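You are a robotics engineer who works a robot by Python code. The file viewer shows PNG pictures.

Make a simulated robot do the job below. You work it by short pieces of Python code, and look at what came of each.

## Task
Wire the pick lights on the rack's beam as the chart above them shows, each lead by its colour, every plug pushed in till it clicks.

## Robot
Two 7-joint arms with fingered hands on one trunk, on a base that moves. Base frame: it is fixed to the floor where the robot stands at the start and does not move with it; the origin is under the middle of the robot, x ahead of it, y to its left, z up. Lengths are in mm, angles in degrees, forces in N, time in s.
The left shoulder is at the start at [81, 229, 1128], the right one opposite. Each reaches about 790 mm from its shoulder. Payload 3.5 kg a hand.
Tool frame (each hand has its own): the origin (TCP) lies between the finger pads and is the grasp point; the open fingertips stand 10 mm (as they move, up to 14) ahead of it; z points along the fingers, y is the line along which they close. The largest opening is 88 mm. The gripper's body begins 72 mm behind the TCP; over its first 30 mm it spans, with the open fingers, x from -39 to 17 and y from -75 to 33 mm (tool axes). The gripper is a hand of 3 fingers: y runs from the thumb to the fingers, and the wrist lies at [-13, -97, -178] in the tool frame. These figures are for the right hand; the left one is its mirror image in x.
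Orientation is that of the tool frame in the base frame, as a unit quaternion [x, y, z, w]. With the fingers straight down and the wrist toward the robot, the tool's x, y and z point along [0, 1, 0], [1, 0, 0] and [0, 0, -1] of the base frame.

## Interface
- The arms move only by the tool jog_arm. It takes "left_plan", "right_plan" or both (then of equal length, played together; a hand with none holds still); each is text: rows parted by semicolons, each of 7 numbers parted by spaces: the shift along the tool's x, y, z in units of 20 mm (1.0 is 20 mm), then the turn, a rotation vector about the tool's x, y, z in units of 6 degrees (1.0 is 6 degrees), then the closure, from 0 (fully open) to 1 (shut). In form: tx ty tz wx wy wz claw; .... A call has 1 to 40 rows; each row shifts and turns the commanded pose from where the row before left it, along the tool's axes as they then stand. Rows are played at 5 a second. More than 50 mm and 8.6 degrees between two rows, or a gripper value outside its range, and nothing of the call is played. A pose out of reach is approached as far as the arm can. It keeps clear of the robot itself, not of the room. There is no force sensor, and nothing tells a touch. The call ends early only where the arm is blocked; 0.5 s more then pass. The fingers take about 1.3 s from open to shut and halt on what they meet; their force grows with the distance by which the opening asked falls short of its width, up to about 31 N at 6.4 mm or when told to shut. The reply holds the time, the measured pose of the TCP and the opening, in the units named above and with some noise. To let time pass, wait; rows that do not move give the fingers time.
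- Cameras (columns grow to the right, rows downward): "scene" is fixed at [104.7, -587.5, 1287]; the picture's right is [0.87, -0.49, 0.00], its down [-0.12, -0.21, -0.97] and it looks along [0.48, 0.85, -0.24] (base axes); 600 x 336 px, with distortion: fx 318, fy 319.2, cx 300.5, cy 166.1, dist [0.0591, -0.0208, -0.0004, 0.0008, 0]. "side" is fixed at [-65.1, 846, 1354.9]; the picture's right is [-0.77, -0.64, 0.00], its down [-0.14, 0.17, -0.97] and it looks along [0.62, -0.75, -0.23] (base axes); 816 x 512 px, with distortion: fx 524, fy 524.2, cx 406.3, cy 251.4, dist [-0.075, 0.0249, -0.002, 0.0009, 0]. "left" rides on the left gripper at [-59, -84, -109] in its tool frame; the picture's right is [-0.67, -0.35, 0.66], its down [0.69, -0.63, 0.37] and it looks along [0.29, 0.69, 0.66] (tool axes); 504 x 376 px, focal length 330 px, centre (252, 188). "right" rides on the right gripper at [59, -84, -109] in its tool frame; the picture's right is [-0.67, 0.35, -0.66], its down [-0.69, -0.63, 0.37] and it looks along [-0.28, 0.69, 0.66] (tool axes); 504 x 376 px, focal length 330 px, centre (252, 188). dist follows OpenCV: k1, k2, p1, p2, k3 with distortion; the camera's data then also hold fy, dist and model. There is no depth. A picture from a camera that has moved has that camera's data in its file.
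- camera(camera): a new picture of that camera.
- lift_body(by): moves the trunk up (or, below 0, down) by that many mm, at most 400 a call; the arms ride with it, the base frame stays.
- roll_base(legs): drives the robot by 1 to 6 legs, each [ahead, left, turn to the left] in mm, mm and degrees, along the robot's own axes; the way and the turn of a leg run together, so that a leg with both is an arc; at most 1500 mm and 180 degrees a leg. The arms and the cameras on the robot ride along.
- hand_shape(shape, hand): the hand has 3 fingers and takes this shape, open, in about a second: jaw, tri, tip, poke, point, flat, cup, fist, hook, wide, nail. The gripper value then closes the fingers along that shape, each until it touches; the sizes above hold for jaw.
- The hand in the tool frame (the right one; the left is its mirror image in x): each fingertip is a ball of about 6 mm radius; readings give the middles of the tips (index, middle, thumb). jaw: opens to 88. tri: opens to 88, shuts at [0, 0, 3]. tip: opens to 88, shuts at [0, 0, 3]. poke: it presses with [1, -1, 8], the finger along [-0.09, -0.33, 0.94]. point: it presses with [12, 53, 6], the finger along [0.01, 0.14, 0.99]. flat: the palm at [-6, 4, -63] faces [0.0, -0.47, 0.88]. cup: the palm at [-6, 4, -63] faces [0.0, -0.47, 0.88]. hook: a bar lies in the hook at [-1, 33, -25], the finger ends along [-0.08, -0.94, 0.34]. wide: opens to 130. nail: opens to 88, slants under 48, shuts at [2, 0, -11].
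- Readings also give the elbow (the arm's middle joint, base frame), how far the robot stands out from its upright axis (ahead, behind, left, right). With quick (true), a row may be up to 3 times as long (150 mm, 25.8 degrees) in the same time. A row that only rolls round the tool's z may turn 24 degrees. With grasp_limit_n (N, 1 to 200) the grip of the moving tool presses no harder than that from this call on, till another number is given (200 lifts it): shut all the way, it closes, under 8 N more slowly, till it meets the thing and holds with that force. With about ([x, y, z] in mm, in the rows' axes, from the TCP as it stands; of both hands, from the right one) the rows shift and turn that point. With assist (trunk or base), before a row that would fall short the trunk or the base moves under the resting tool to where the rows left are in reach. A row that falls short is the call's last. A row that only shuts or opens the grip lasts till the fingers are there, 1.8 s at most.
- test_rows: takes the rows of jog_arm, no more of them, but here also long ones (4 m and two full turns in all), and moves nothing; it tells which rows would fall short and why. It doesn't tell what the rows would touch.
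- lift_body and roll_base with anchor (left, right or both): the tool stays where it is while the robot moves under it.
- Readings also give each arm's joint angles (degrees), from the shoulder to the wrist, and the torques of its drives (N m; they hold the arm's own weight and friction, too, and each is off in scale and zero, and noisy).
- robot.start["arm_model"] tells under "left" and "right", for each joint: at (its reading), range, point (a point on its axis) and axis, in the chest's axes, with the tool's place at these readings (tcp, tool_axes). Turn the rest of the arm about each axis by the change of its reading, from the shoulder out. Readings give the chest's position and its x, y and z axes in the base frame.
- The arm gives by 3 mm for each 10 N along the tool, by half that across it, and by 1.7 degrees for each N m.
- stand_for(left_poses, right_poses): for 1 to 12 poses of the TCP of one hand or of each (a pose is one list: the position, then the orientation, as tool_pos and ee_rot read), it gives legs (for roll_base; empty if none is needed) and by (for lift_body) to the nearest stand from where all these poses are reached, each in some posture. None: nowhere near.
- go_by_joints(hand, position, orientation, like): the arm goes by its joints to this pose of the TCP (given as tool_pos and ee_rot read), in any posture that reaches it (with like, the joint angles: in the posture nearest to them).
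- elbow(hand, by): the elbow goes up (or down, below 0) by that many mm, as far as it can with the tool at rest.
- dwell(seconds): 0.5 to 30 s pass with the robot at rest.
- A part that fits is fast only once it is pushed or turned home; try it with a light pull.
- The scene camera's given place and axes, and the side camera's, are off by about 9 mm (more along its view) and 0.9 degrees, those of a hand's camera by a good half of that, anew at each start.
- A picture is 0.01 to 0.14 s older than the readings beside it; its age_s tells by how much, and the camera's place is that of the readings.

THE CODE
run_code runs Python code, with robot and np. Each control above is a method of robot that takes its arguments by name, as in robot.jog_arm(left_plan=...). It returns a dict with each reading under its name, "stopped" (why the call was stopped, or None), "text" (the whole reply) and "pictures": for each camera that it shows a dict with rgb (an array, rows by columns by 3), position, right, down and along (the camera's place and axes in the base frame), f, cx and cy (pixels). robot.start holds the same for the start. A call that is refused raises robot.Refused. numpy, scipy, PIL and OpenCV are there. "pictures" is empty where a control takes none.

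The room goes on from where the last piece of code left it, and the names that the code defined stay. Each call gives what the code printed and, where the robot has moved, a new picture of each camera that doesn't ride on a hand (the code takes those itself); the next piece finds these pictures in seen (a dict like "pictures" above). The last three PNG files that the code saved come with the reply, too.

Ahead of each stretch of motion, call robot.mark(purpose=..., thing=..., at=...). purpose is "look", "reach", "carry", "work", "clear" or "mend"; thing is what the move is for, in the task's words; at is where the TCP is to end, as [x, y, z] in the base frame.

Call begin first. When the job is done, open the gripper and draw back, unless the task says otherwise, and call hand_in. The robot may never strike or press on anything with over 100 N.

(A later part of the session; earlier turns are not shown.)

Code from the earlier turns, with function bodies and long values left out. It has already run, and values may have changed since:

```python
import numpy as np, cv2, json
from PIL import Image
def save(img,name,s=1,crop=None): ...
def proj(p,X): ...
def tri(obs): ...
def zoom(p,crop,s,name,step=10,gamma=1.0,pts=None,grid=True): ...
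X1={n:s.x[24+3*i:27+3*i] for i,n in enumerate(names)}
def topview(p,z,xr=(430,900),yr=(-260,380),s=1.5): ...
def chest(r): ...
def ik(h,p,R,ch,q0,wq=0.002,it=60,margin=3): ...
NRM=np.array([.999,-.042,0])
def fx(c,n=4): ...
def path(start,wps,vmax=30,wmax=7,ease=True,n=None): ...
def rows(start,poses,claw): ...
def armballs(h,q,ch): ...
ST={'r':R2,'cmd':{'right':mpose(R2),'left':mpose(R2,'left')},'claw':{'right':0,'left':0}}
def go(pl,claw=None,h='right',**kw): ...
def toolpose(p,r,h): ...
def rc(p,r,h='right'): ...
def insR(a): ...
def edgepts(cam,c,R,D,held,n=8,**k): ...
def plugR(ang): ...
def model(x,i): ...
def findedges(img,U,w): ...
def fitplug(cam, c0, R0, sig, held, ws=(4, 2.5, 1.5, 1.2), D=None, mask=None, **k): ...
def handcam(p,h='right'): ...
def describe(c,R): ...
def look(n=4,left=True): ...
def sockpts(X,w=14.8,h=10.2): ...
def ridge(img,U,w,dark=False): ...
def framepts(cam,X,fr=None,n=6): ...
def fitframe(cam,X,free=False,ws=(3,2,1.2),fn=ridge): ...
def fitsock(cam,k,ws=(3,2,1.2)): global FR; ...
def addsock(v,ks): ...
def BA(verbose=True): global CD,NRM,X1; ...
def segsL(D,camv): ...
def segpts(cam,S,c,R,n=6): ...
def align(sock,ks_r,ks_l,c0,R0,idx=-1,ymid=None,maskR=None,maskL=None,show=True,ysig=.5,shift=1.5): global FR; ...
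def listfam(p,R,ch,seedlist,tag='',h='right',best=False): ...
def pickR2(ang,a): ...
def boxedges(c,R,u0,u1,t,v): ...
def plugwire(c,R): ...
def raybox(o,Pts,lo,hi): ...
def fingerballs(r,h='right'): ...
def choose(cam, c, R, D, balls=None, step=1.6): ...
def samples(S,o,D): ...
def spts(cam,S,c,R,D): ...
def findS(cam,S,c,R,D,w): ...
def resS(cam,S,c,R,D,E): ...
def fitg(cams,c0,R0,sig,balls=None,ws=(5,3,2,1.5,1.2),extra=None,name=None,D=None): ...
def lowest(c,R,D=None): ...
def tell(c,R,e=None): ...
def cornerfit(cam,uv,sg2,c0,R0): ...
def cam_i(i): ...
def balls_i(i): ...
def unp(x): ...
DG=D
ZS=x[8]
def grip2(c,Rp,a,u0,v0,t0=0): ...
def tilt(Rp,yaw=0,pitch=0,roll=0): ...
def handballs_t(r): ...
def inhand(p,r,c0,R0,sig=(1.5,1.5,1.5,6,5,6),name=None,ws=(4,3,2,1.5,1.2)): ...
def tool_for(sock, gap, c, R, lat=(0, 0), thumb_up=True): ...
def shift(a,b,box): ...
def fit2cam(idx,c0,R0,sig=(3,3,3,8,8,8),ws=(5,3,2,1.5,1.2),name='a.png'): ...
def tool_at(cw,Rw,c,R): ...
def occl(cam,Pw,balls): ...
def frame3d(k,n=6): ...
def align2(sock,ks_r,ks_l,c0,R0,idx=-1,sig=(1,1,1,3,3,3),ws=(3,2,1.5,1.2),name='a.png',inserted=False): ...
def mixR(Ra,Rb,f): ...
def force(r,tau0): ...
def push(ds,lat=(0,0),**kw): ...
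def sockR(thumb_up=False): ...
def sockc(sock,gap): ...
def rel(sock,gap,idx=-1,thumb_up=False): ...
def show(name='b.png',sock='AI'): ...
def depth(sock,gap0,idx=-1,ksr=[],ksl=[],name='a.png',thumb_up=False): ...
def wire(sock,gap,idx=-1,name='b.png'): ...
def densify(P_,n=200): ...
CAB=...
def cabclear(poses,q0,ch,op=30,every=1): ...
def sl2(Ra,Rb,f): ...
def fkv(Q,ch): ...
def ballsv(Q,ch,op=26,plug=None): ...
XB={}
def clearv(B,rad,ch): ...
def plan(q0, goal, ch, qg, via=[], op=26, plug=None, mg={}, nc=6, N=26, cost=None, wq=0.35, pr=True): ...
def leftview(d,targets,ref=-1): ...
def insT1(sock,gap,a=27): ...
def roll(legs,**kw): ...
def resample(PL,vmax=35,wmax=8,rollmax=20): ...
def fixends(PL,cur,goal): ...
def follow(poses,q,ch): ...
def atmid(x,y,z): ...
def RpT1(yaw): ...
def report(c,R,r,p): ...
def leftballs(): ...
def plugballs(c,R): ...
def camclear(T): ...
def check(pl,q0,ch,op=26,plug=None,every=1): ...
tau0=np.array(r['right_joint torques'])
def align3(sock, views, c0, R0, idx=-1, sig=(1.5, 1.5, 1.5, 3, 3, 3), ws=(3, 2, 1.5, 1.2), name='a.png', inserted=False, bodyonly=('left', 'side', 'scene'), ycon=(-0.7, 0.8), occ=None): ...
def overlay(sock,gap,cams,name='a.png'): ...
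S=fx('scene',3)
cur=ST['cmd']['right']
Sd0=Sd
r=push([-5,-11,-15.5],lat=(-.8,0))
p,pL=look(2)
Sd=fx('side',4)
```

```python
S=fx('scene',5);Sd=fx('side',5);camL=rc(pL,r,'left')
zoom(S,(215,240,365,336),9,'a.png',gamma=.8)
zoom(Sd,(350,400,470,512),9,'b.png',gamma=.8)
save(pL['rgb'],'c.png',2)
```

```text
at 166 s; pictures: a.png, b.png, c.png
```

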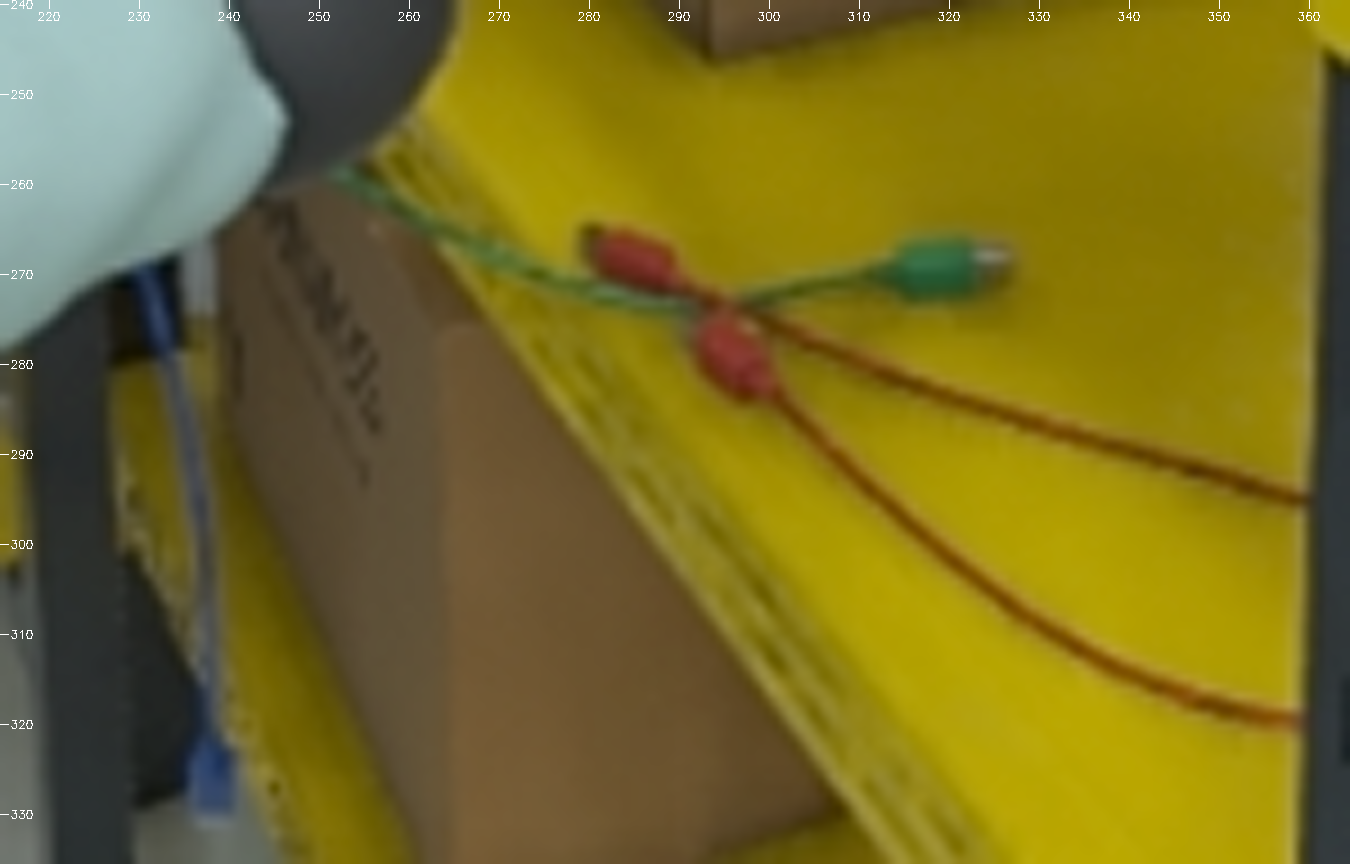

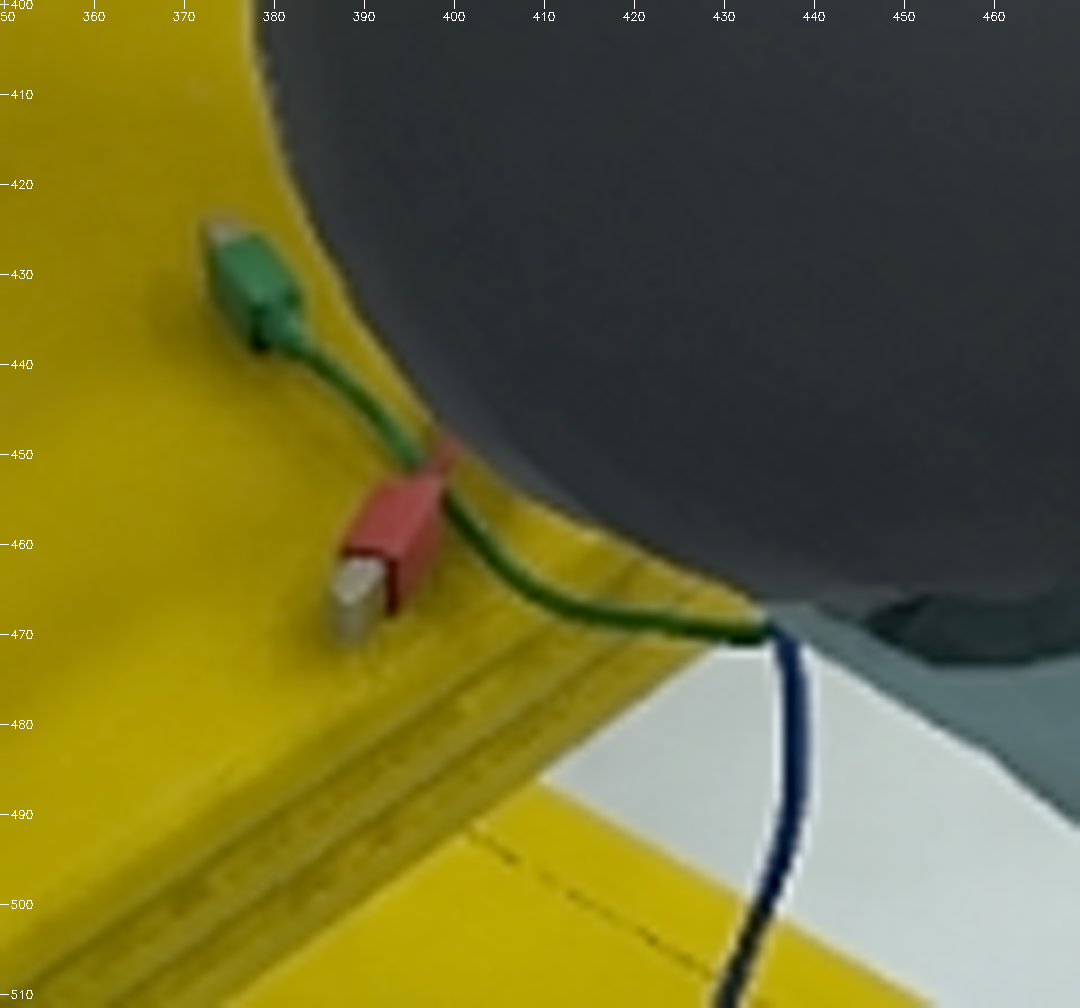

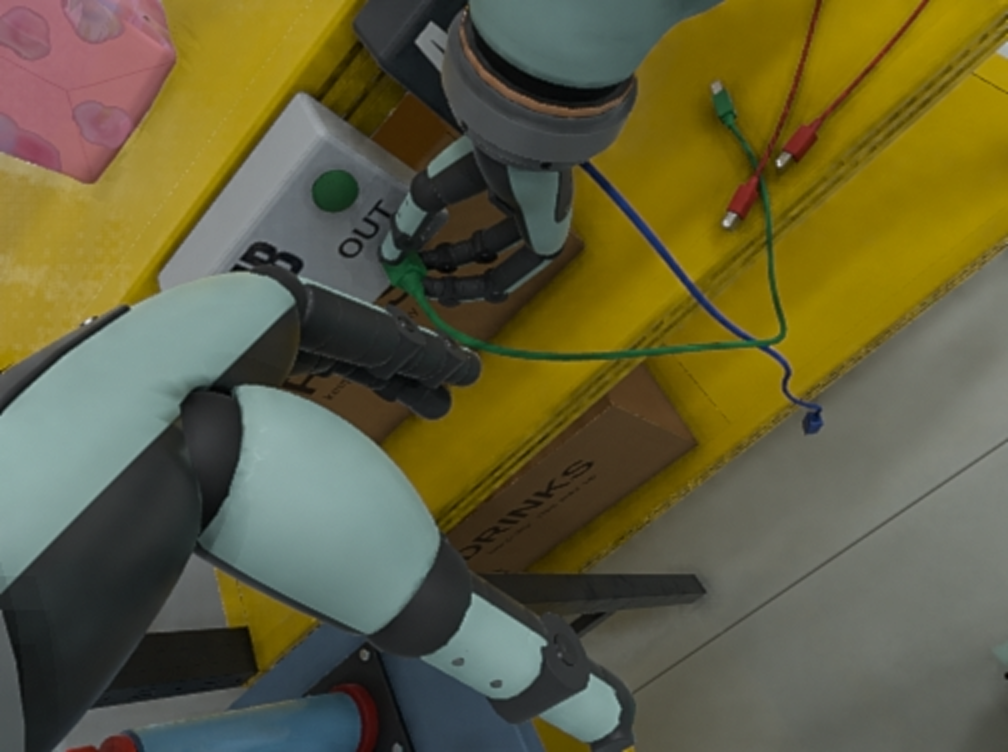

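```python
print(tri([(S,(285.2,268.3)),(Sd,(393.5,459.5)),(camL,(371,99))]))
print(tri([(S,(295.8,279)),(camL,(399.5,70))]))
print(tri([(S,(318.5,269.3)),(Sd,(377.8,431.5)),(camL,(361.5,53))]))
print('blue end',tri([(S,(238,326)),(camL,(406,210))]))
def curve3(camA,ptsA,camB,ptsB,tol=4):
    cb_=densify(ptsB);out=[]
    for uv in ptsA:
        res_=[tri([(camA,np.array(uv,float)),(camB,q_)]) for q_ in cb_];e_=np.array([x[1][0] for x in res_])
        loc=[i for i in range(len(e_)) if e_[i]<tol and e_[i]<=e_[max(0,i-3):i+4].min()]
        print(uv,[res_[i][0].round().tolist() for i in loc][:4])
gL=np.array([(425,305),(450,335),(500,352),(600,356),(700,348),(770,343),(783,325),(772,260),(765,200),(750,150),(733,125)])/2-.25
curve3(S,[(252,259),(262,265),(272,269.5),(282,272.5),(292,273.5),(302,272),(311,270)],camL,gL)
curve3(Sd,[(362,356),(370,364),(378,374),(435,470),(420,468.5),(410,466),(403,459)],camL,gL)
bL=np.array([(585,163),(640,228),(700,298),(760,347),(788,370),(786,390),(815,410)])/2-.25
curve3(S,[(231,270),(235,288),(237,303),(237.5,318)],camL,bL)
curve3(Sd,[(437,471),(438,485),(434,500),(430,511)],camL,bL)
Image.fromarray(topview(camL,761,(440,700),(-20,260),3.2)).save('a.png')
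```

```text
(array([500.35, 203.35, 762.75]), [0.2, 0.5, 0.6])
(array([502.89, 140.81, 761.21]), [0.5, 0.5])
(array([586.35, 151.88, 761.6 ]), [0.9, 1.6, 1.6])
blue end (array([375.75, 294.85, 550.57]), [0.6, 0.6])
(252, 259) [[442.0, 328.0, 749.0], [409.0, 237.0, 803.0]]
(262, 265) [[488.0, 357.0, 698.0], [434.0, 225.0, 782.0]]
(272, 269.5) [[543.0, 395.0, 645.0], [541.0, 393.0, 647.0], [460.0, 209.0, 768.0]]
(282, 272.5) [[601.0, 433.0, 595.0], [485.0, 195.0, 758.0]]
(292, 273.5) [[669.0, 479.0, 545.0], [511.0, 179.0, 755.0]]
(302, 272) [[749.0, 534.0, 498.0], [538.0, 167.0, 758.0]]
(311, 270) [[827.0, 585.0, 457.0], [565.0, 161.0, 760.0]]
(362, 356) [[400.0, 380.0, 1063.0]]
(370, 364) [[384.0, 381.0, 1056.0]]
(378, 374) [[374.0, 376.0, 1042.0]]
(435, 470) [[355.0, 271.0, 843.0], [363.0, 261.0, 834.0]]
(420, 468.5) [[367.0, 294.0, 854.0], [412.0, 236.0, 801.0]]
(410, 466) [[376.0, 307.0, 861.0], [452.0, 213.0, 776.0]]
(403, 459) [[380.0, 319.0, 879.0], [485.0, 193.0, 765.0]]
(231, 270) [[358.0, 283.0, 758.0]]
(235, 288) [[370.0, 293.0, 688.0]]
(237, 303) [[374.0, 293.0, 634.0]]
(237.5, 318) [[372.0, 286.0, 587.0]]
(437, 471) [[345.0, 280.0, 851.0]]
(438, 485) [[345.0, 278.0, 825.0]]
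(434, 500) [[351.0, 278.0, 794.0]]
(430, 511) [[359.0, 278.0, 769.0], [358.0, 279.0, 770.0]]
at 166 s; pictures: a.png
```

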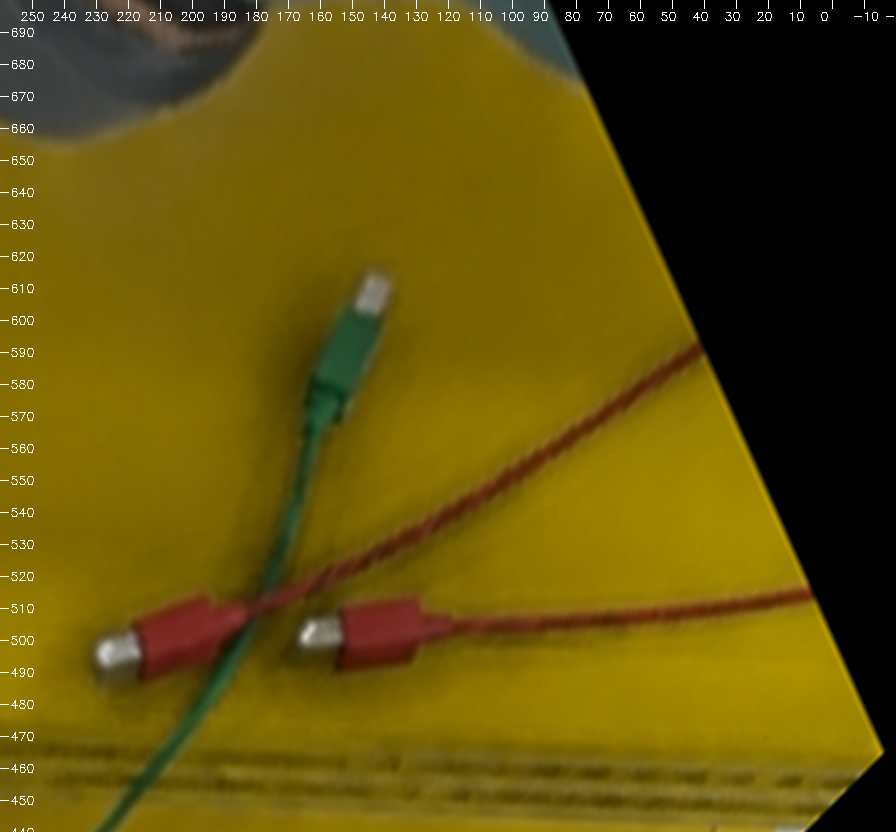

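```python
CAB['blue']=densify([(440,279,1065),(420,279.5,1065),(402,280,1065),(390,280,1061),(368,279,1040),(352,278,990),(345,279,900),(345,279,830),(358,281,765),(370,291,688),(374,292,620),(376,295,540)],120)
CAB['green']=densify([(444,375,1065),(406,377,1065),(384,381,1056),(372,376,1035),(355,340,960),(348,295,880),(355,268,842),(409,237,803),(434,225,782),(460,209,768),(485,195,758),(511,179,755),(538,167,758),(586,152,761)],120)
r=ST['r'];cur=ST['cmd']['right'];ch=chest(r);q0=r['right_joint angles'];XB['left']=leftballs()
cr2=np.array([500.4,203.4,761.5]);gp=grip2(cr2,RpT1(107),27,-3.7,2.1);hov=(gp[0]+[-6,-6,30],gp[1])
listfam(*gp,ch,[[103,40,-67,90,-154,60,-90]],'pick')
W1=(cur[0]-cur[1][:,2]*22+NRM*0,cur[1]);V=(np.array([382,222,1082.]),insT1('AO',40)[1])
qV,_=ik('right',*V,ch,[104,35,-25,107,-140,115,-10])
Q,PL=plan(qV,hov,ch,[100,50,-70,100,-155,60,-90],via=[[100,50,-50,118,-150,90,-55]],mg={'units':38,'lower':20,'blue':30,'green':22,'post':60},nc=6)
```

```text
pick 13 [ 101.   47.  -76.   90. -123.   49. -127.] sc 77 units 77 elb [ 290. -162.  951.] ok elbow z (812, 1112)
0 [ 382.  222. 1082.] z [0.49 0.87 0.  ] y [-0.  0. -1.] [ 103.   36.  -22.  113. -142.  113.   -9.] elb [ 302. -118.  965.] [('units', 35), ('blue', 45)]
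2 [ 379.  222. 1060.] z [ 0.42  0.91 -0.03] y [ 0.15 -0.11 -0.98] [ 101.   38.  -26.  116. -143.  111.  -17.] elb [ 300. -130.  960.] [('units', 38), ('blue', 46)]
4 [ 379.  222. 1038.] z [ 0.34  0.94 -0.08] y [ 0.29 -0.18 -0.94] [  99.   40.  -28.  118. -143.  108.  -26.] elb [ 296. -141.  953.] [('units', 38), ('blue', 44)]
6 [ 382.  222. 1014.] z [ 0.25  0.96 -0.14] y [ 0.42 -0.24 -0.88] [  97.   42.  -31.  119. -143.  105.  -35.] elb [ 293. -152.  945.] [('units', 38), ('blue', 44)]
8 [387. 221. 990.] z [ 0.17  0.96 -0.22] y [ 0.54 -0.27 -0.79] [  96.   44.  -34.  119. -143.  101.  -45.] elb [ 289. -161.  939.] [('units', 38), ('blue', 47)]
10 [394. 220. 966.] z [ 0.09  0.95 -0.3 ] y [ 0.66 -0.28 -0.7 ] [  94.   45.  -37.  119. -143.   97.  -54.] elb [ 285. -170.  933.] [('units', 38), ('blue', 51)]
12 [401. 218. 942.] z [ 0.03  0.92 -0.39] y [ 0.76 -0.27 -0.59] [  93.   46.  -40.  118. -143.   93.  -64.] elb [ 282. -177.  928.] [('units', 39), ('blue', 58)]
14 [410. 216. 918.] z [-0.03  0.88 -0.48] y [ 0.85 -0.23 -0.47] [  92.   47.  -43.  117. -143.   88.  -74.] elb [ 279. -182.  923.] [('units', 38), ('blue', 67)]
16 [422. 214. 893.] z [-0.07  0.82 -0.56] y [ 0.92 -0.17 -0.36] [  91.   48.  -46.  114. -143.   83.  -84.] elb [ 277. -185.  919.] [('units', 39), ('blue', 77)]
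18 [436. 210. 870.] z [-0.1   0.76 -0.65] y [ 0.96 -0.09 -0.26] [  90.   48.  -49.  111. -142.   78.  -94.] elb [ 276. -186.  916.] [('units', 41), ('green', 64)]
20 [451. 206. 847.] z [-0.12  0.68 -0.72] y [ 0.99  0.01 -0.16] [  90.   48.  -52.  107. -140.   73. -105.] elb [ 276. -184.  914.] [('units', 38), ('green', 51)]
22 [468. 202. 826.] z [-0.14  0.59 -0.8 ] y [ 0.99  0.12 -0.09] [  91.   47.  -55.  101. -137.   70. -118.] elb [ 278. -180.  914.] [('units', 39), ('green', 44)]
24 [486. 197. 806.] z [-0.14  0.49 -0.86] y [ 0.97  0.23 -0.02] [  92.   46.  -57.   96. -134.   66. -130.] elb [ 281. -172.  915.] [('green', 33), ('lower', 37)]
cost 1007 len 320 turn 133 [  93.   45.  -59.   92. -132.   65. -137.] {'units': 35, 'lower': 29, 'blue': 43, 'green': 27}
at 166 s; pictures: none, as the robot has not moved
```

```python
for dy in (-70,-95,-120,-150):
    d=np.array([0,dy,0.]);o,cam=leftview(d,{k:X1[k]-NRM*12 for k in ['AO','BI','BO']}|{'r2':cr2,'r1':np.array([503,141,761.]),'g2':np.array([586,152,761.])})
    LB=leftballs()+np.r_[d,0];LB=np.vstack([LB,armballs('left',r['left_joint angles'],ch)[:5]+np.r_[d,0]])
    print(dy,o,'side',[bool(occl(Sd,X1[k][None]-NRM*15,LB+[0,0,0,8])[0]) for k in ['AO','BI','BO']])
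    chB=(ch[0]+d,ch[1]);listfam(*gp,chB,[[103,40,-67,90,-154,60,-90]],'pick');listfam(*insT1('AO',-12),chB,[[111,35,-54,123,-149,102,38]],'ins')
```

```text
-70 {'AO': ([265.0, 64.0], True, 332), 'BI': ([336.0, -13.0], True, 340), 'BO': ([397.0, -80.0], True, 360), 'r2': ([341.0, 129.0], True, 617), 'r1': ([367.0, 102.0], True, 623), 'g2': ([333.0, 82.0], True, 669)} side [True, False, False]
pick 15 [ 105.   35.  -77.   81. -127.   51. -123.] sc 74 units 77 elb [ 304. -170.  948.] ok elbow z (838, 1100)
ins 13 [136.  52. -77. 102. -98.  54.  15.] sc 65 units 65 elb [ 255. -215. 1124.] ok elbow z (945, 1222)
-95 {'AO': ([247.0, 84.0], True, 332), 'BI': ([314.0, 11.0], True, 335), 'BO': ([373.0, -53.0], True, 350), 'r2': ([331.0, 139.0], True, 617), 'r1': ([356.0, 113.0], True, 620), 'g2': ([324.0, 92.0], True, 667)} side [True, False, False]
pick 15 [ 106.   31.  -77.   77. -127.   51. -122.] sc 73 units 77 elb [ 307. -172.  947.] ok elbow z (840, 1094)
ins 13 [ 131.   46.  -69.   99. -106.   61.   15.] sc 65 units 65 elb [ 274. -215. 1101.] ok elbow z (949, 1224)
-120 {'AO': ([230.0, 104.0], True, 335), 'BI': ([294.0, 34.0], True, 331), 'BO': ([350.0, -26.0], True, 342), 'r2': ([320.0, 149.0], True, 618), 'r1': ([345.0, 123.0], True, 619), 'g2': ([314.0, 102.0], True, 666)} side [True, True, False]
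pick 15 [ 107.   26.  -77.   73. -127.   51. -123.] sc 73 units 77 elb [ 307. -172.  946.] ok elbow z (844, 1087)
ins 13 [ 133.   42.  -70.   95. -107.   61.   16.] sc 65 units 65 elb [ 276. -216. 1104.] ok elbow z (952, 1224)
-150 {'AO': ([211.0, 126.0], True, 341), 'BI': ([271.0, 60.0], True, 329), 'BO': ([324.0, 4.0], True, 334), 'r2': ([308.0, 161.0], True, 620), 'r1': ([333.0, 136.0], True, 618), 'g2': ([303.0, 114.0], True, 666)} side [True, True, True]
pick 15 [ 108.   20.  -77.   66. -127.   51. -123.] sc 74 units 78 elb [ 304. -171.  945.] ok elbow z (851, 1075)
ins 13 [ 135.   37.  -71.   90. -108.   60.   17.] sc 65 units 65 elb [ 278. -217. 1107.] ok elbow z (957, 1222)
at 166 s; pictures: none, as the robot has not moved
```

```python
cur=ST['cmd']['right'];R_A=insT1('AO',40)[1]
W1=(cur[0]-cur[1][:,2]*21,cur[1]);W2=(np.array([398,340,1090.]),sl2(cur[1],R_A,.5));W3=(np.array([384,345,1108.]),R_A)
pl=[cur]+path(cur,[W1,W2,W3],vmax=18)
check(pl,q0,ch,26)
robot.mark(purpose='clear',thing='green plug in HUB OUT',at=W3[0].round().tolist())
r=go(pl,.7)
Sd=fx('side',1);zoom(Sd,(310,290,430,400),8,'a.png',gamma=.8)
```

```text
0 [ 424.  371. 1066.] [ 115.   17.  -35.   81. -140.   98.   -6.] e0 elb [301.  -0. 998.] [('units', -12), ('blue', -4), ('green', 10)]
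1 [ 420.  363. 1067.] [ 114.   18.  -34.   83. -140.   99.   -5.] e0 elb [302.  -8. 996.] [('units', -11), ('blue', -7), ('green', 11)]
2 [ 412.  350. 1069.] [ 114.   21.  -34.   88. -140.  101.   -4.] e0 elb [304. -20. 995.] [('blue', -4), ('units', -3), ('green', 18)]
3 [ 404.  342. 1081.] [ 114.   22.  -34.   90. -141.  102.   -3.] e0 elb [ 305.  -26. 1001.] [('blue', 4), ('units', 13), ('green', 23)]
4 [ 395.  340. 1094.] [ 116.   23.  -34.   92. -142.  102.   -2.] e0 elb [ 304.  -28. 1010.] [('blue', 10), ('green', 28), ('units', 32)]
5 [ 387.  343. 1104.] [ 117.   23.  -35.   93. -143.  102.   -1.] e0 elb [ 303.  -26. 1017.] [('blue', 21), ('green', 33), ('units', 44)]
6 [ 384.  345. 1108.] [ 118.   23.  -35.   94. -144.  102.   -1.] e0 elb [ 302.  -24. 1021.] [('blue', 26), ('green', 35), ('left', 43)]
t 168.9 stopped None pos [385.6, 343.2, 1108.9] open 24.5 elb [297.2, -21.5, 1022.7] 
  q [117.8, 22.7, -34.2, 93.0, -143.5, 102.8, -2.1] tau [12.91, 3.76, 4.77, -0.18, -0.15, -0.44, -0.06] chest [-56.7, 173.9, 970.2] [-68.0, 386.0] {"right joints allow a turn about the tool's z of": [110.0, -80.0]}
  meas-cmd [ 1.6 -1.8  0.9] [-0.06  0.1   0.32]
at 169 s; pictures: scene, side, a.png
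```

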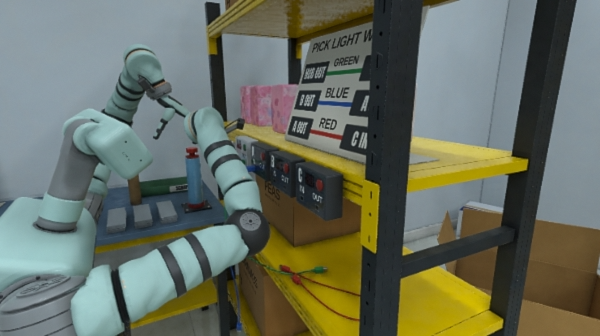

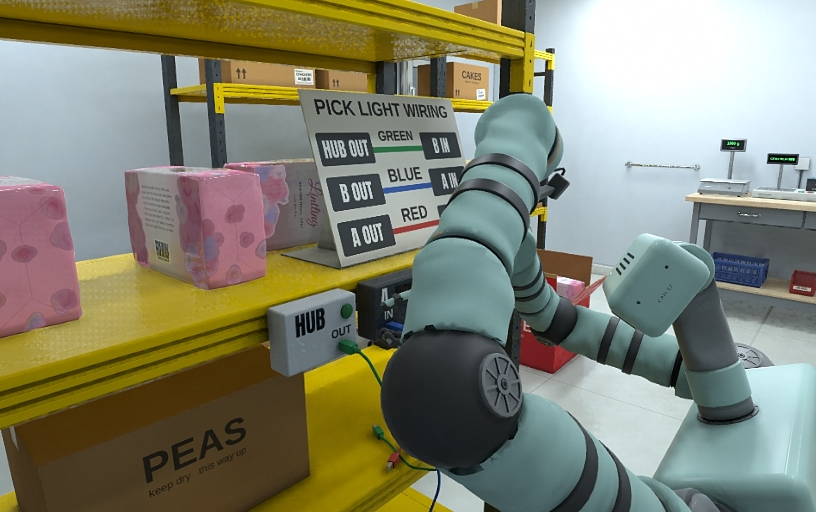

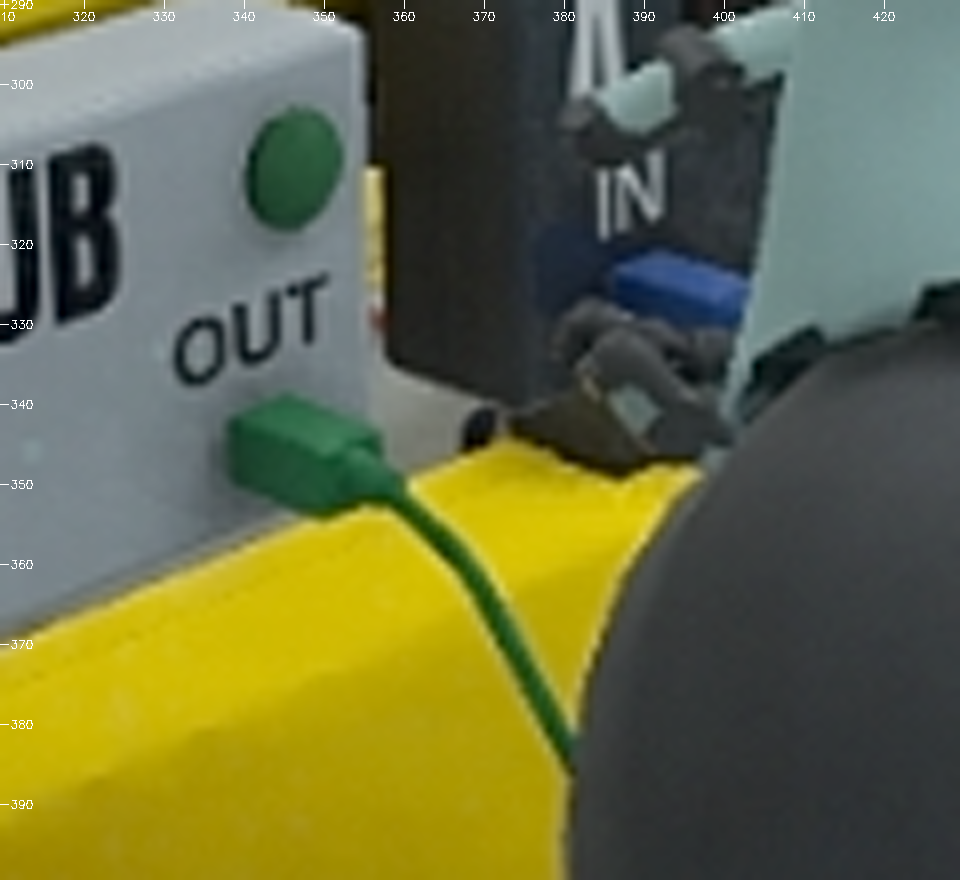

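```python
robot.mark(purpose='reach',thing='red plug on the shelf',at=hov[0].round().tolist())
r=roll([[-4,-145,0]])
p,pL=look(2);XB['left']=leftballs()
save(pL['rgb'],'a.png',2)
cur=ST['cmd']['right'];ch=chest(r);q0=r['right_joint angles']
Q,PL=plan(q0,hov,ch,[100,30,-70,85,-140,60,-125],via=[[100,35,-45,110,-150,90,-55]],mg={'units':38,'lower':20,'blue':30,'green':22,'post':60},nc=6)
pl=resample(fixends(PL,cur,hov),wmax=8);print(len(pl))
print(robot.test_rows(right_plan=rows(cur,pl,.7))['text'])
```

```text
base [-153.4, 26.9, -0.0] None
t 170.9 stopped None pos [382.0, 197.8, 1108.5] open 24.5 elb [292.1, -170.3, 1023.9] 
  q [117.9, 22.6, -34.1, 93.0, -143.4, 102.8, -2.1] tau [13.69, 3.11, 4.67, -0.15, -0.26, -0.41, -0.02] chest [-61.9, 28.0, 968.8] [-67.0, 388.0] {}
  meas-cmd [ 1.02 -0.92  0.53] [-0.04  0.12 -0.  ]
0 [ 379.  198. 1112.] z [ 0.49  0.87 -0.  ] y [-0.  0. -1.] [ 118.   23.  -34.   93. -143.  103.   -2.] elb [ 296. -169. 1022.] [('left', 43), ('units', 46)]
2 [ 379.  201. 1086.] z [ 0.4   0.92 -0.04] y [ 0.13 -0.1  -0.99] [ 116.   24.  -38.   95. -143.  101.  -10.] elb [ 298. -178. 1014.] [('units', 43), ('left', 46)]
4 [ 379.  203. 1060.] z [ 0.32  0.94 -0.08] y [ 0.28 -0.18 -0.94] [ 115.   25.  -42.   98. -144.   99.  -18.] elb [ 299. -185. 1007.] [('units', 41), ('left', 52)]
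6 [ 381.  205. 1033.] z [ 0.24  0.96 -0.15] y [ 0.42 -0.24 -0.88] [ 113.   27.  -45.   99. -144.   96.  -27.] elb [ 300. -192. 1000.] [('units', 38), ('blue', 60)]
8 [ 386.  206. 1007.] z [ 0.16  0.96 -0.22] y [ 0.55 -0.27 -0.79] [ 112.   28.  -49.  100. -144.   93.  -35.] elb [ 301. -199.  994.] [('units', 38), ('blue', 59)]
10 [392. 207. 980.] z [ 0.09  0.95 -0.3 ] y [ 0.66 -0.28 -0.7 ] [ 111.   28.  -52.  100. -144.   89.  -44.] elb [ 301. -204.  987.] [('units', 39), ('blue', 61)]
12 [400. 207. 953.] z [ 0.02  0.92 -0.39] y [ 0.77 -0.26 -0.59] [ 110.   29.  -56.   99. -144.   85.  -53.] elb [ 302. -207.  981.] [('units', 39), ('blue', 66)]
14 [409. 207. 926.] z [-0.03  0.88 -0.48] y [ 0.85 -0.23 -0.47] [ 109.   29.  -59.   97. -144.   81.  -62.] elb [ 302. -209.  975.] [('units', 39), ('blue', 72)]
16 [421. 207. 899.] z [-0.07  0.82 -0.56] y [ 0.92 -0.16 -0.36] [ 108.   29.  -62.   95. -144.   76.  -72.] elb [ 302. -210.  968.] [('units', 38), ('blue', 81)]
18 [434. 205. 873.] z [-0.1   0.76 -0.65] y [ 0.96 -0.09 -0.25] [ 108.   29.  -65.   91. -143.   71.  -81.] elb [ 302. -208.  963.] [('units', 41), ('green', 69)]
20 [450. 203. 849.] z [-0.12  0.68 -0.72] y [ 0.99  0.01 -0.16] [ 107.   28.  -67.   87. -140.   66.  -92.] elb [ 301. -204.  958.] [('units', 38), ('green', 54)]
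22 [467. 200. 827.] z [-0.14  0.59 -0.8 ] y [ 0.99  0.12 -0.08] [ 107.   26.  -70.   80. -136.   62. -105.] elb [ 301. -197.  955.] [('units', 39), ('green', 46)]
24 [486. 196. 806.] z [-0.14  0.49 -0.86] y [ 0.97  0.23 -0.02] [ 108.   24.  -72.   73. -131.   58. -119.] elb [ 301. -186.  953.] [('green', 33), ('lower', 38)]
cost 1048 len 348 turn 132 [ 108.   23.  -73.   69. -128.   57. -127.] {'units': 38, 'lower': 29, 'green': 27, 'left': 43}
18
every row is in reach
right fingertips at the last pose, as now bent (base frame): [[513.0, 205.0, 796.0], [517.0, 192.0, 790.0], [478.0, 188.0, 795.0]]
at 171 s; pictures: scene, side, a.png
```

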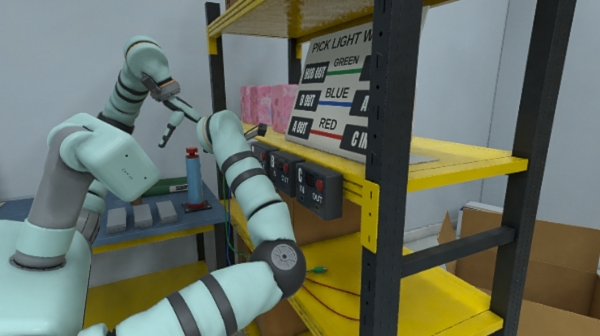

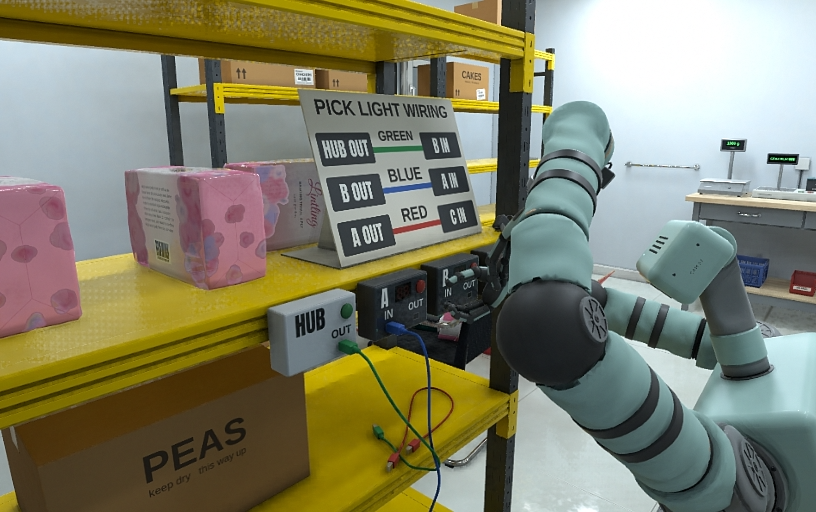

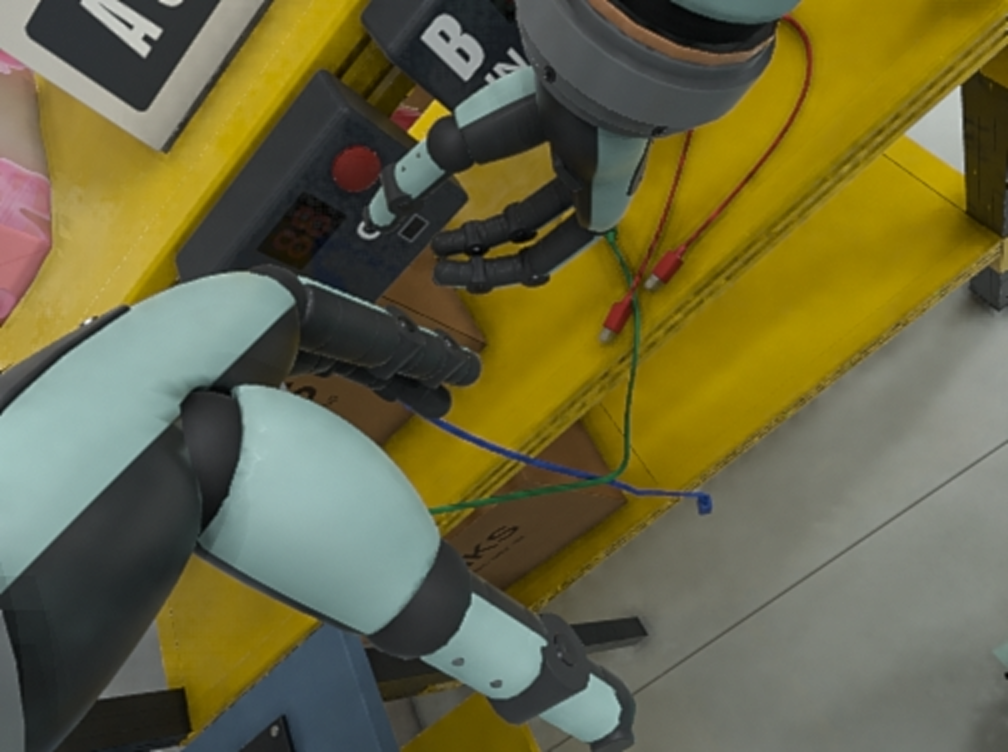

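```python
r=go(pl,.7)
p,pL=look(3);cam=rc(p,r);Sd=fx('side',3)
cr2,Rr2,e=fitg([cam],cr2,plugR(107),np.array([5,5,1.5,8,4,4]),balls=balls_i(-1),name='a.png',ws=(7,5,3,2,1.5,1.2),extra=lambda c,R:[(lowest(c,R)-ZS)/.3]);tell(cr2,Rr2,e)
Image.fromarray(topview(cam,757,(450,570),(130,260),7)).save('c.png')
zoom(p,(130,170,330,350),5,'b.png',step=20,gamma=.7)
```

```text
t 174.9 stopped None pos [495.6, 194.2, 796.4] open 24.5 elb [298.1, -180.8, 967.4] 
  q [110.7, 24.0, -76.5, 70.1, -125.2, 54.5, -124.0] tau [16.03, 4.26, 5.59, 0.05, -0.14, -0.3, 0.0] chest [-61.7, 27.9, 969.0] [-67.0, 388.0] {"right joints allow a turn about the tool's z of": [50.0, -30.0]}
  meas-cmd [0.12 0.34 0.13] [-0.06  0.11 -0.07]
  c [499.68 203.99 761.68] yaw 109.1 pitch -2.3 roll 0.8 low 753.4 0.13472464586512956
at 175 s; pictures: scene, side, a.png, c.png, b.png
```

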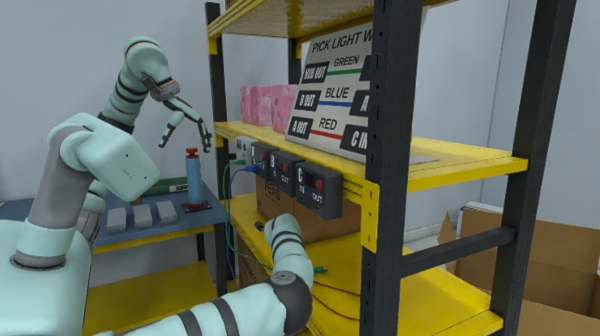

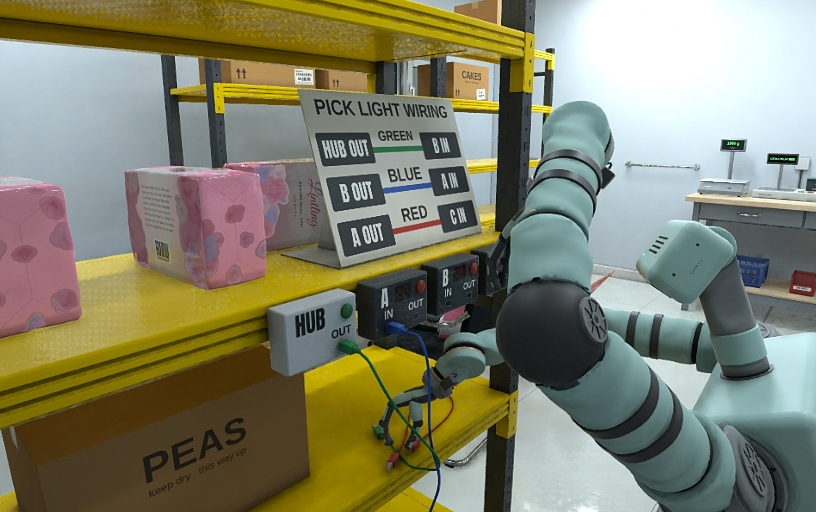

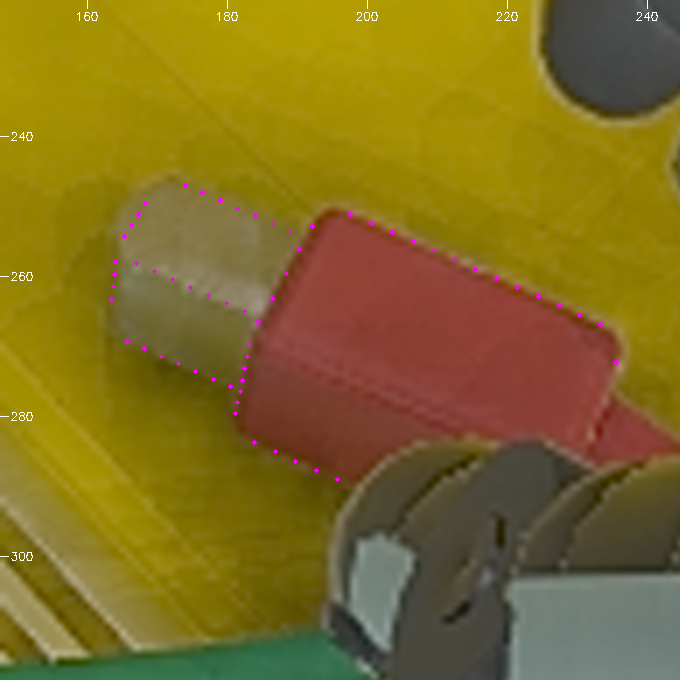

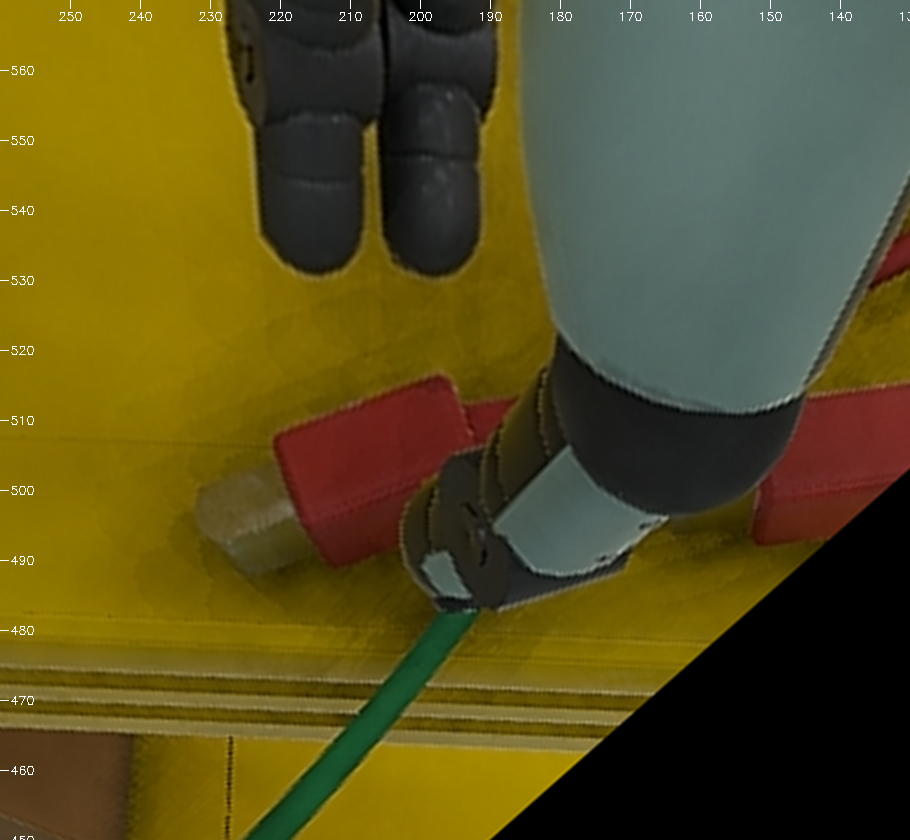

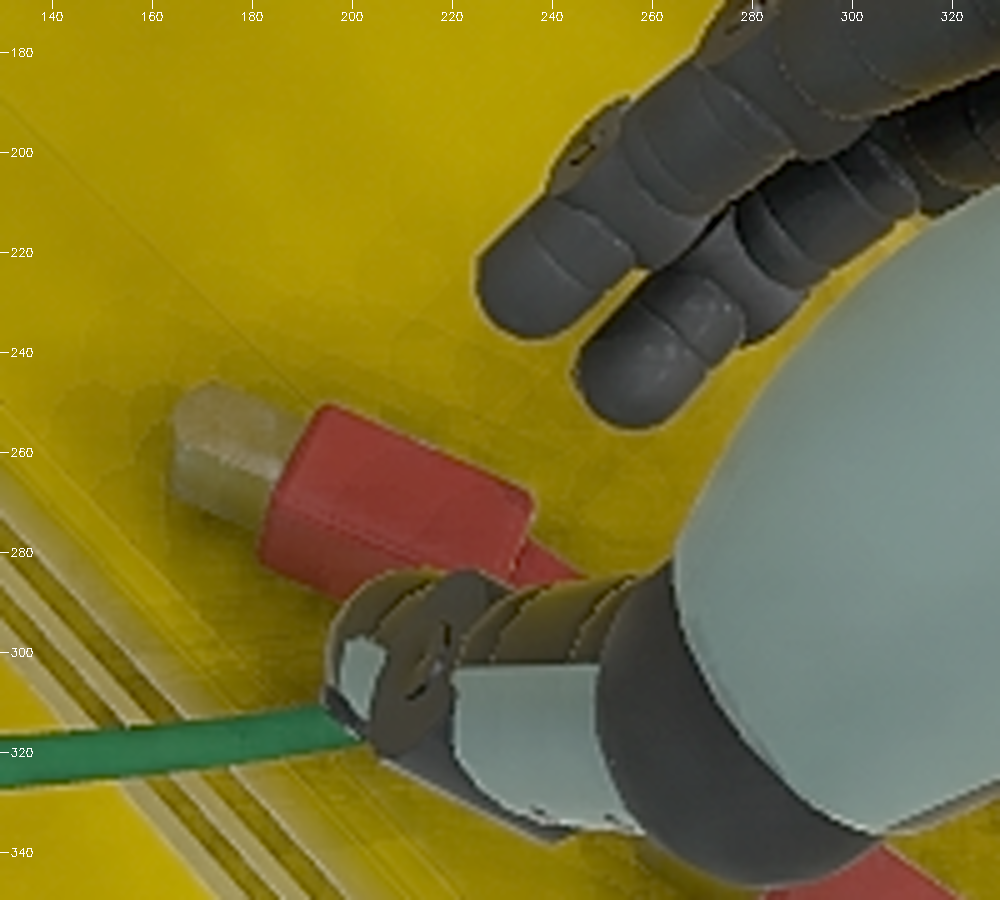

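```python
S=fx('scene',5);Sd=fx('side',5);camL=rc(pL,r,'left')
def housing(cam,a=12,b=12,c=22):
    Rm_=np.array([cam['along'],cam['right'],cam['down']]).T;return boxedges(np.array(cam['position']),Rm_,-c,0,a,b)
out=[]
for view,cm in [(S,camL),(Sd,camL),(Sd,cam),(S,cam)]:
    u=proj(view,cm['position'])[0].round().astype(int);print(u)
    out.append(zoom(view,(u[0]-20,u[1]-20,u[0]+20,u[1]+20),12,None,gamma=.7,pts=proj(view,housing(cm)[::2])))
Image.fromarray(np.vstack([np.hstack(out[:2]),np.hstack(out[2:])])).save('a.png')
```

```text
[149  87]
[604 184]
[440 389]
[263 228]
at 175 s; pictures: a.png
```

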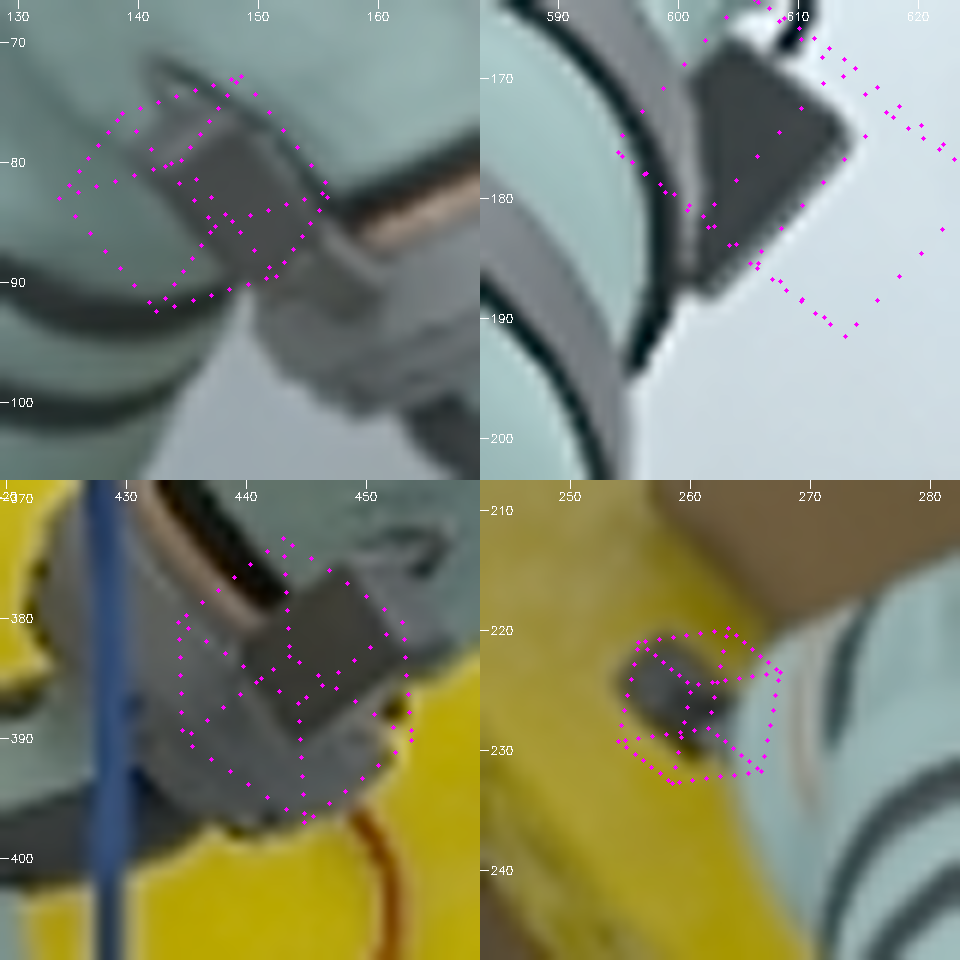

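```python
cur=ST['cmd']['right'];yaw=109.1;Rp=RpT1(yaw)
gp=grip2(cr2,Rp,25,-3.0,1.6,-1.8)
print(((np.array([[5,16.6,3.2],[-9,16.6,3],[0,-17.6,2.4]])@gp[1].T+gp[0]-cr2)@Rp).round(1),gp[0])
robot.mark(purpose='reach',thing='red plug',at=gp[0].round().tolist())
pl=path(cur,[(gp[0]+[0,0,14],gp[1]),gp],vmax=11)
r=go(pl,.745)
p,_=look(3,False);cam=rc(p,r)
c_,R_,e=fitg([cam],cr2,Rr2,np.array([2,2,1,3,2,2]),balls=balls_i(-1),ws=(3,2,1.5,1.2),name='a.png',extra=lambda c,R:[(lowest(c,R)-ZS)/.8]);tell(c_,R_,e);report(c_,R_,r,p)
print(r['right_fingertips'])
```

```text
[[  2.9 -18.4   3.5]
 [ -9.9 -18.4  -2.2]
 [ -2.   15.8   2.1]] [502.37 201.74 766.  ]
t 176.1 stopped None pos [504.6, 201.6, 766.9] open 22.4 elb [298.4, -160.5, 951.8] 
  q [109.0, 20.0, -77.5, 63.5, -122.9, 51.5, -129.9] tau [15.9, 3.37, 5.22, 0.25, -0.12, -0.31, 0.07] chest [-61.7, 27.9, 969.0] [-67.0, 388.0] {"right joints allow a turn about the tool's z of": [50.0, -20.0]}
  meas-cmd [ 2.23 -0.14  0.9 ] [0.1  0.   0.16]
  c [500.5  204.28 761.92] yaw 108.9 pitch -2.6 roll 0.5 low 753.6 0.18703140505025906
  tips [[2.3, 19.1, 3.4], [-9.9, 19.2, -2.4], [-4.0, -15.7, 2.1]]
[[4.9, 16.7, 3.5], [-8.6, 16.8, 3.0], [-1.2, -18.1, 2.2]]
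at 176 s; pictures: scene, side, a.png
```

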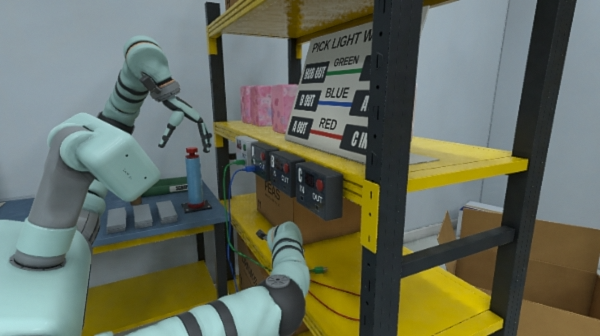

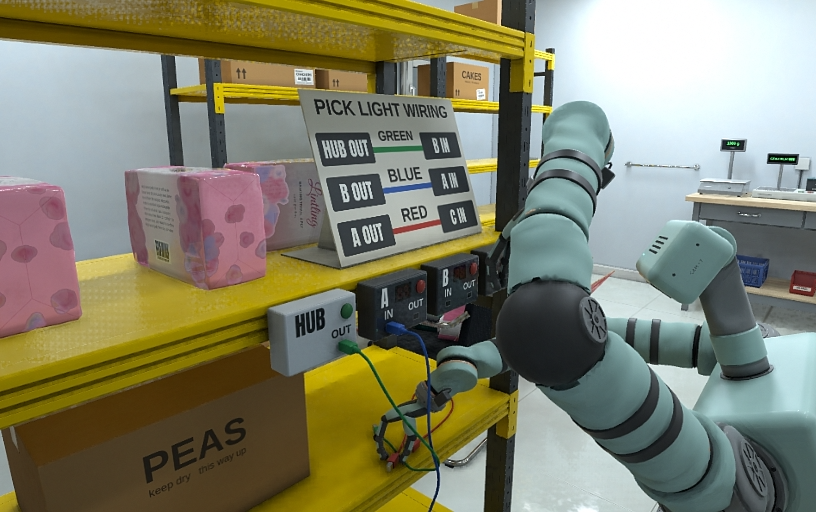

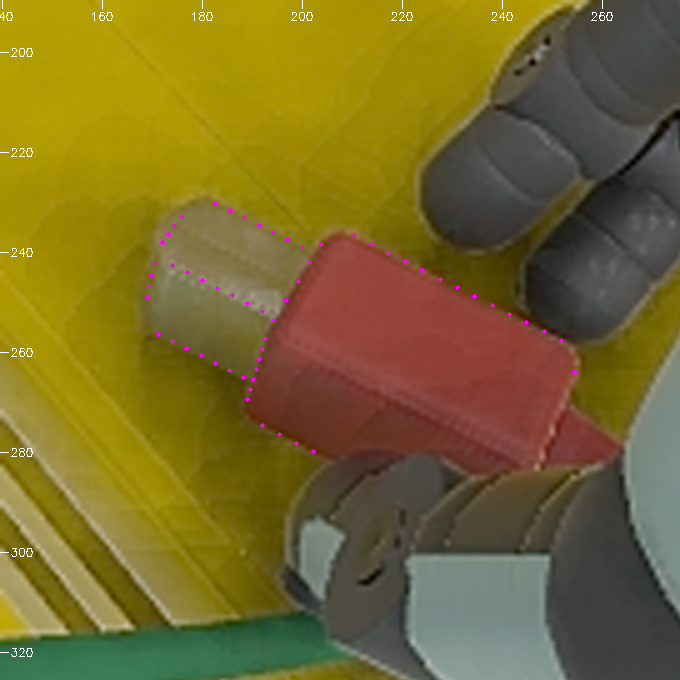

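```python
cur=ST['cmd']['right'];tp=toolpose(p,r,'right');c0=tp[1].T@(c_-tp[0]);R0=tp[1].T@RpT1(yaw);c0[1]=-.3
t1=(cur[0]+[-.7,-.2,.5],cur[1])
r=go([t1,t1],[.745,1],grasp_limit_n=15)
p,_=look(1,False);ch1,Rh1=inhand(p,r,c0,R0,name='a.png')
ok=abs(ch1[0]-c0[0])<2.5 and abs(ch1[2]-c0[2])<2.5 and r['right_opening']>7
print(ok,c0)
if ok:
    cur=ST['cmd']['right'];robot.mark(purpose='carry',thing='red plug to A OUT',at=insT1('AO',20)[0].round().tolist())
    r=go(path(cur,[(cur[0]+[0,-1,14],cur[1]),(cur[0]+[-12,-6,45],cur[1])],vmax=16),1)
    p,pL=look(1);ch2,Rh2=inhand(p,r,ch1,Rh1,name='b.png')
```

```text
t 177.8 stopped None pos [503.3, 201.3, 768.0] open 5.0 elb [292.7, -163.4, 952.2] 
  q [109.0, 20.2, -77.5, 63.7, -123.0, 51.5, -129.7] tau [15.75, 3.34, 5.15, -0.15, -0.07, -0.32, -0.01] chest [-61.8, 27.9, 969.0] [-67.0, 388.0] {"right joints allow a turn about the tool's z of": [50.0, -20.0]}
  meas-cmd [ 1.63 -0.24  1.5 ] [0.1  0.   0.16]
  in hand c [ 3.4  -2.59  1.98] lean 23.7 yaw 2.1 roll -1.5 tips [[4.2, -8.9, -0.1], [-11.0, -11.5, -7.7], [-2.2, 11.1, -1.2]] 0.31
False [ 1.35 -0.3   5.71]
at 178 s; pictures: scene, side, a.png
```

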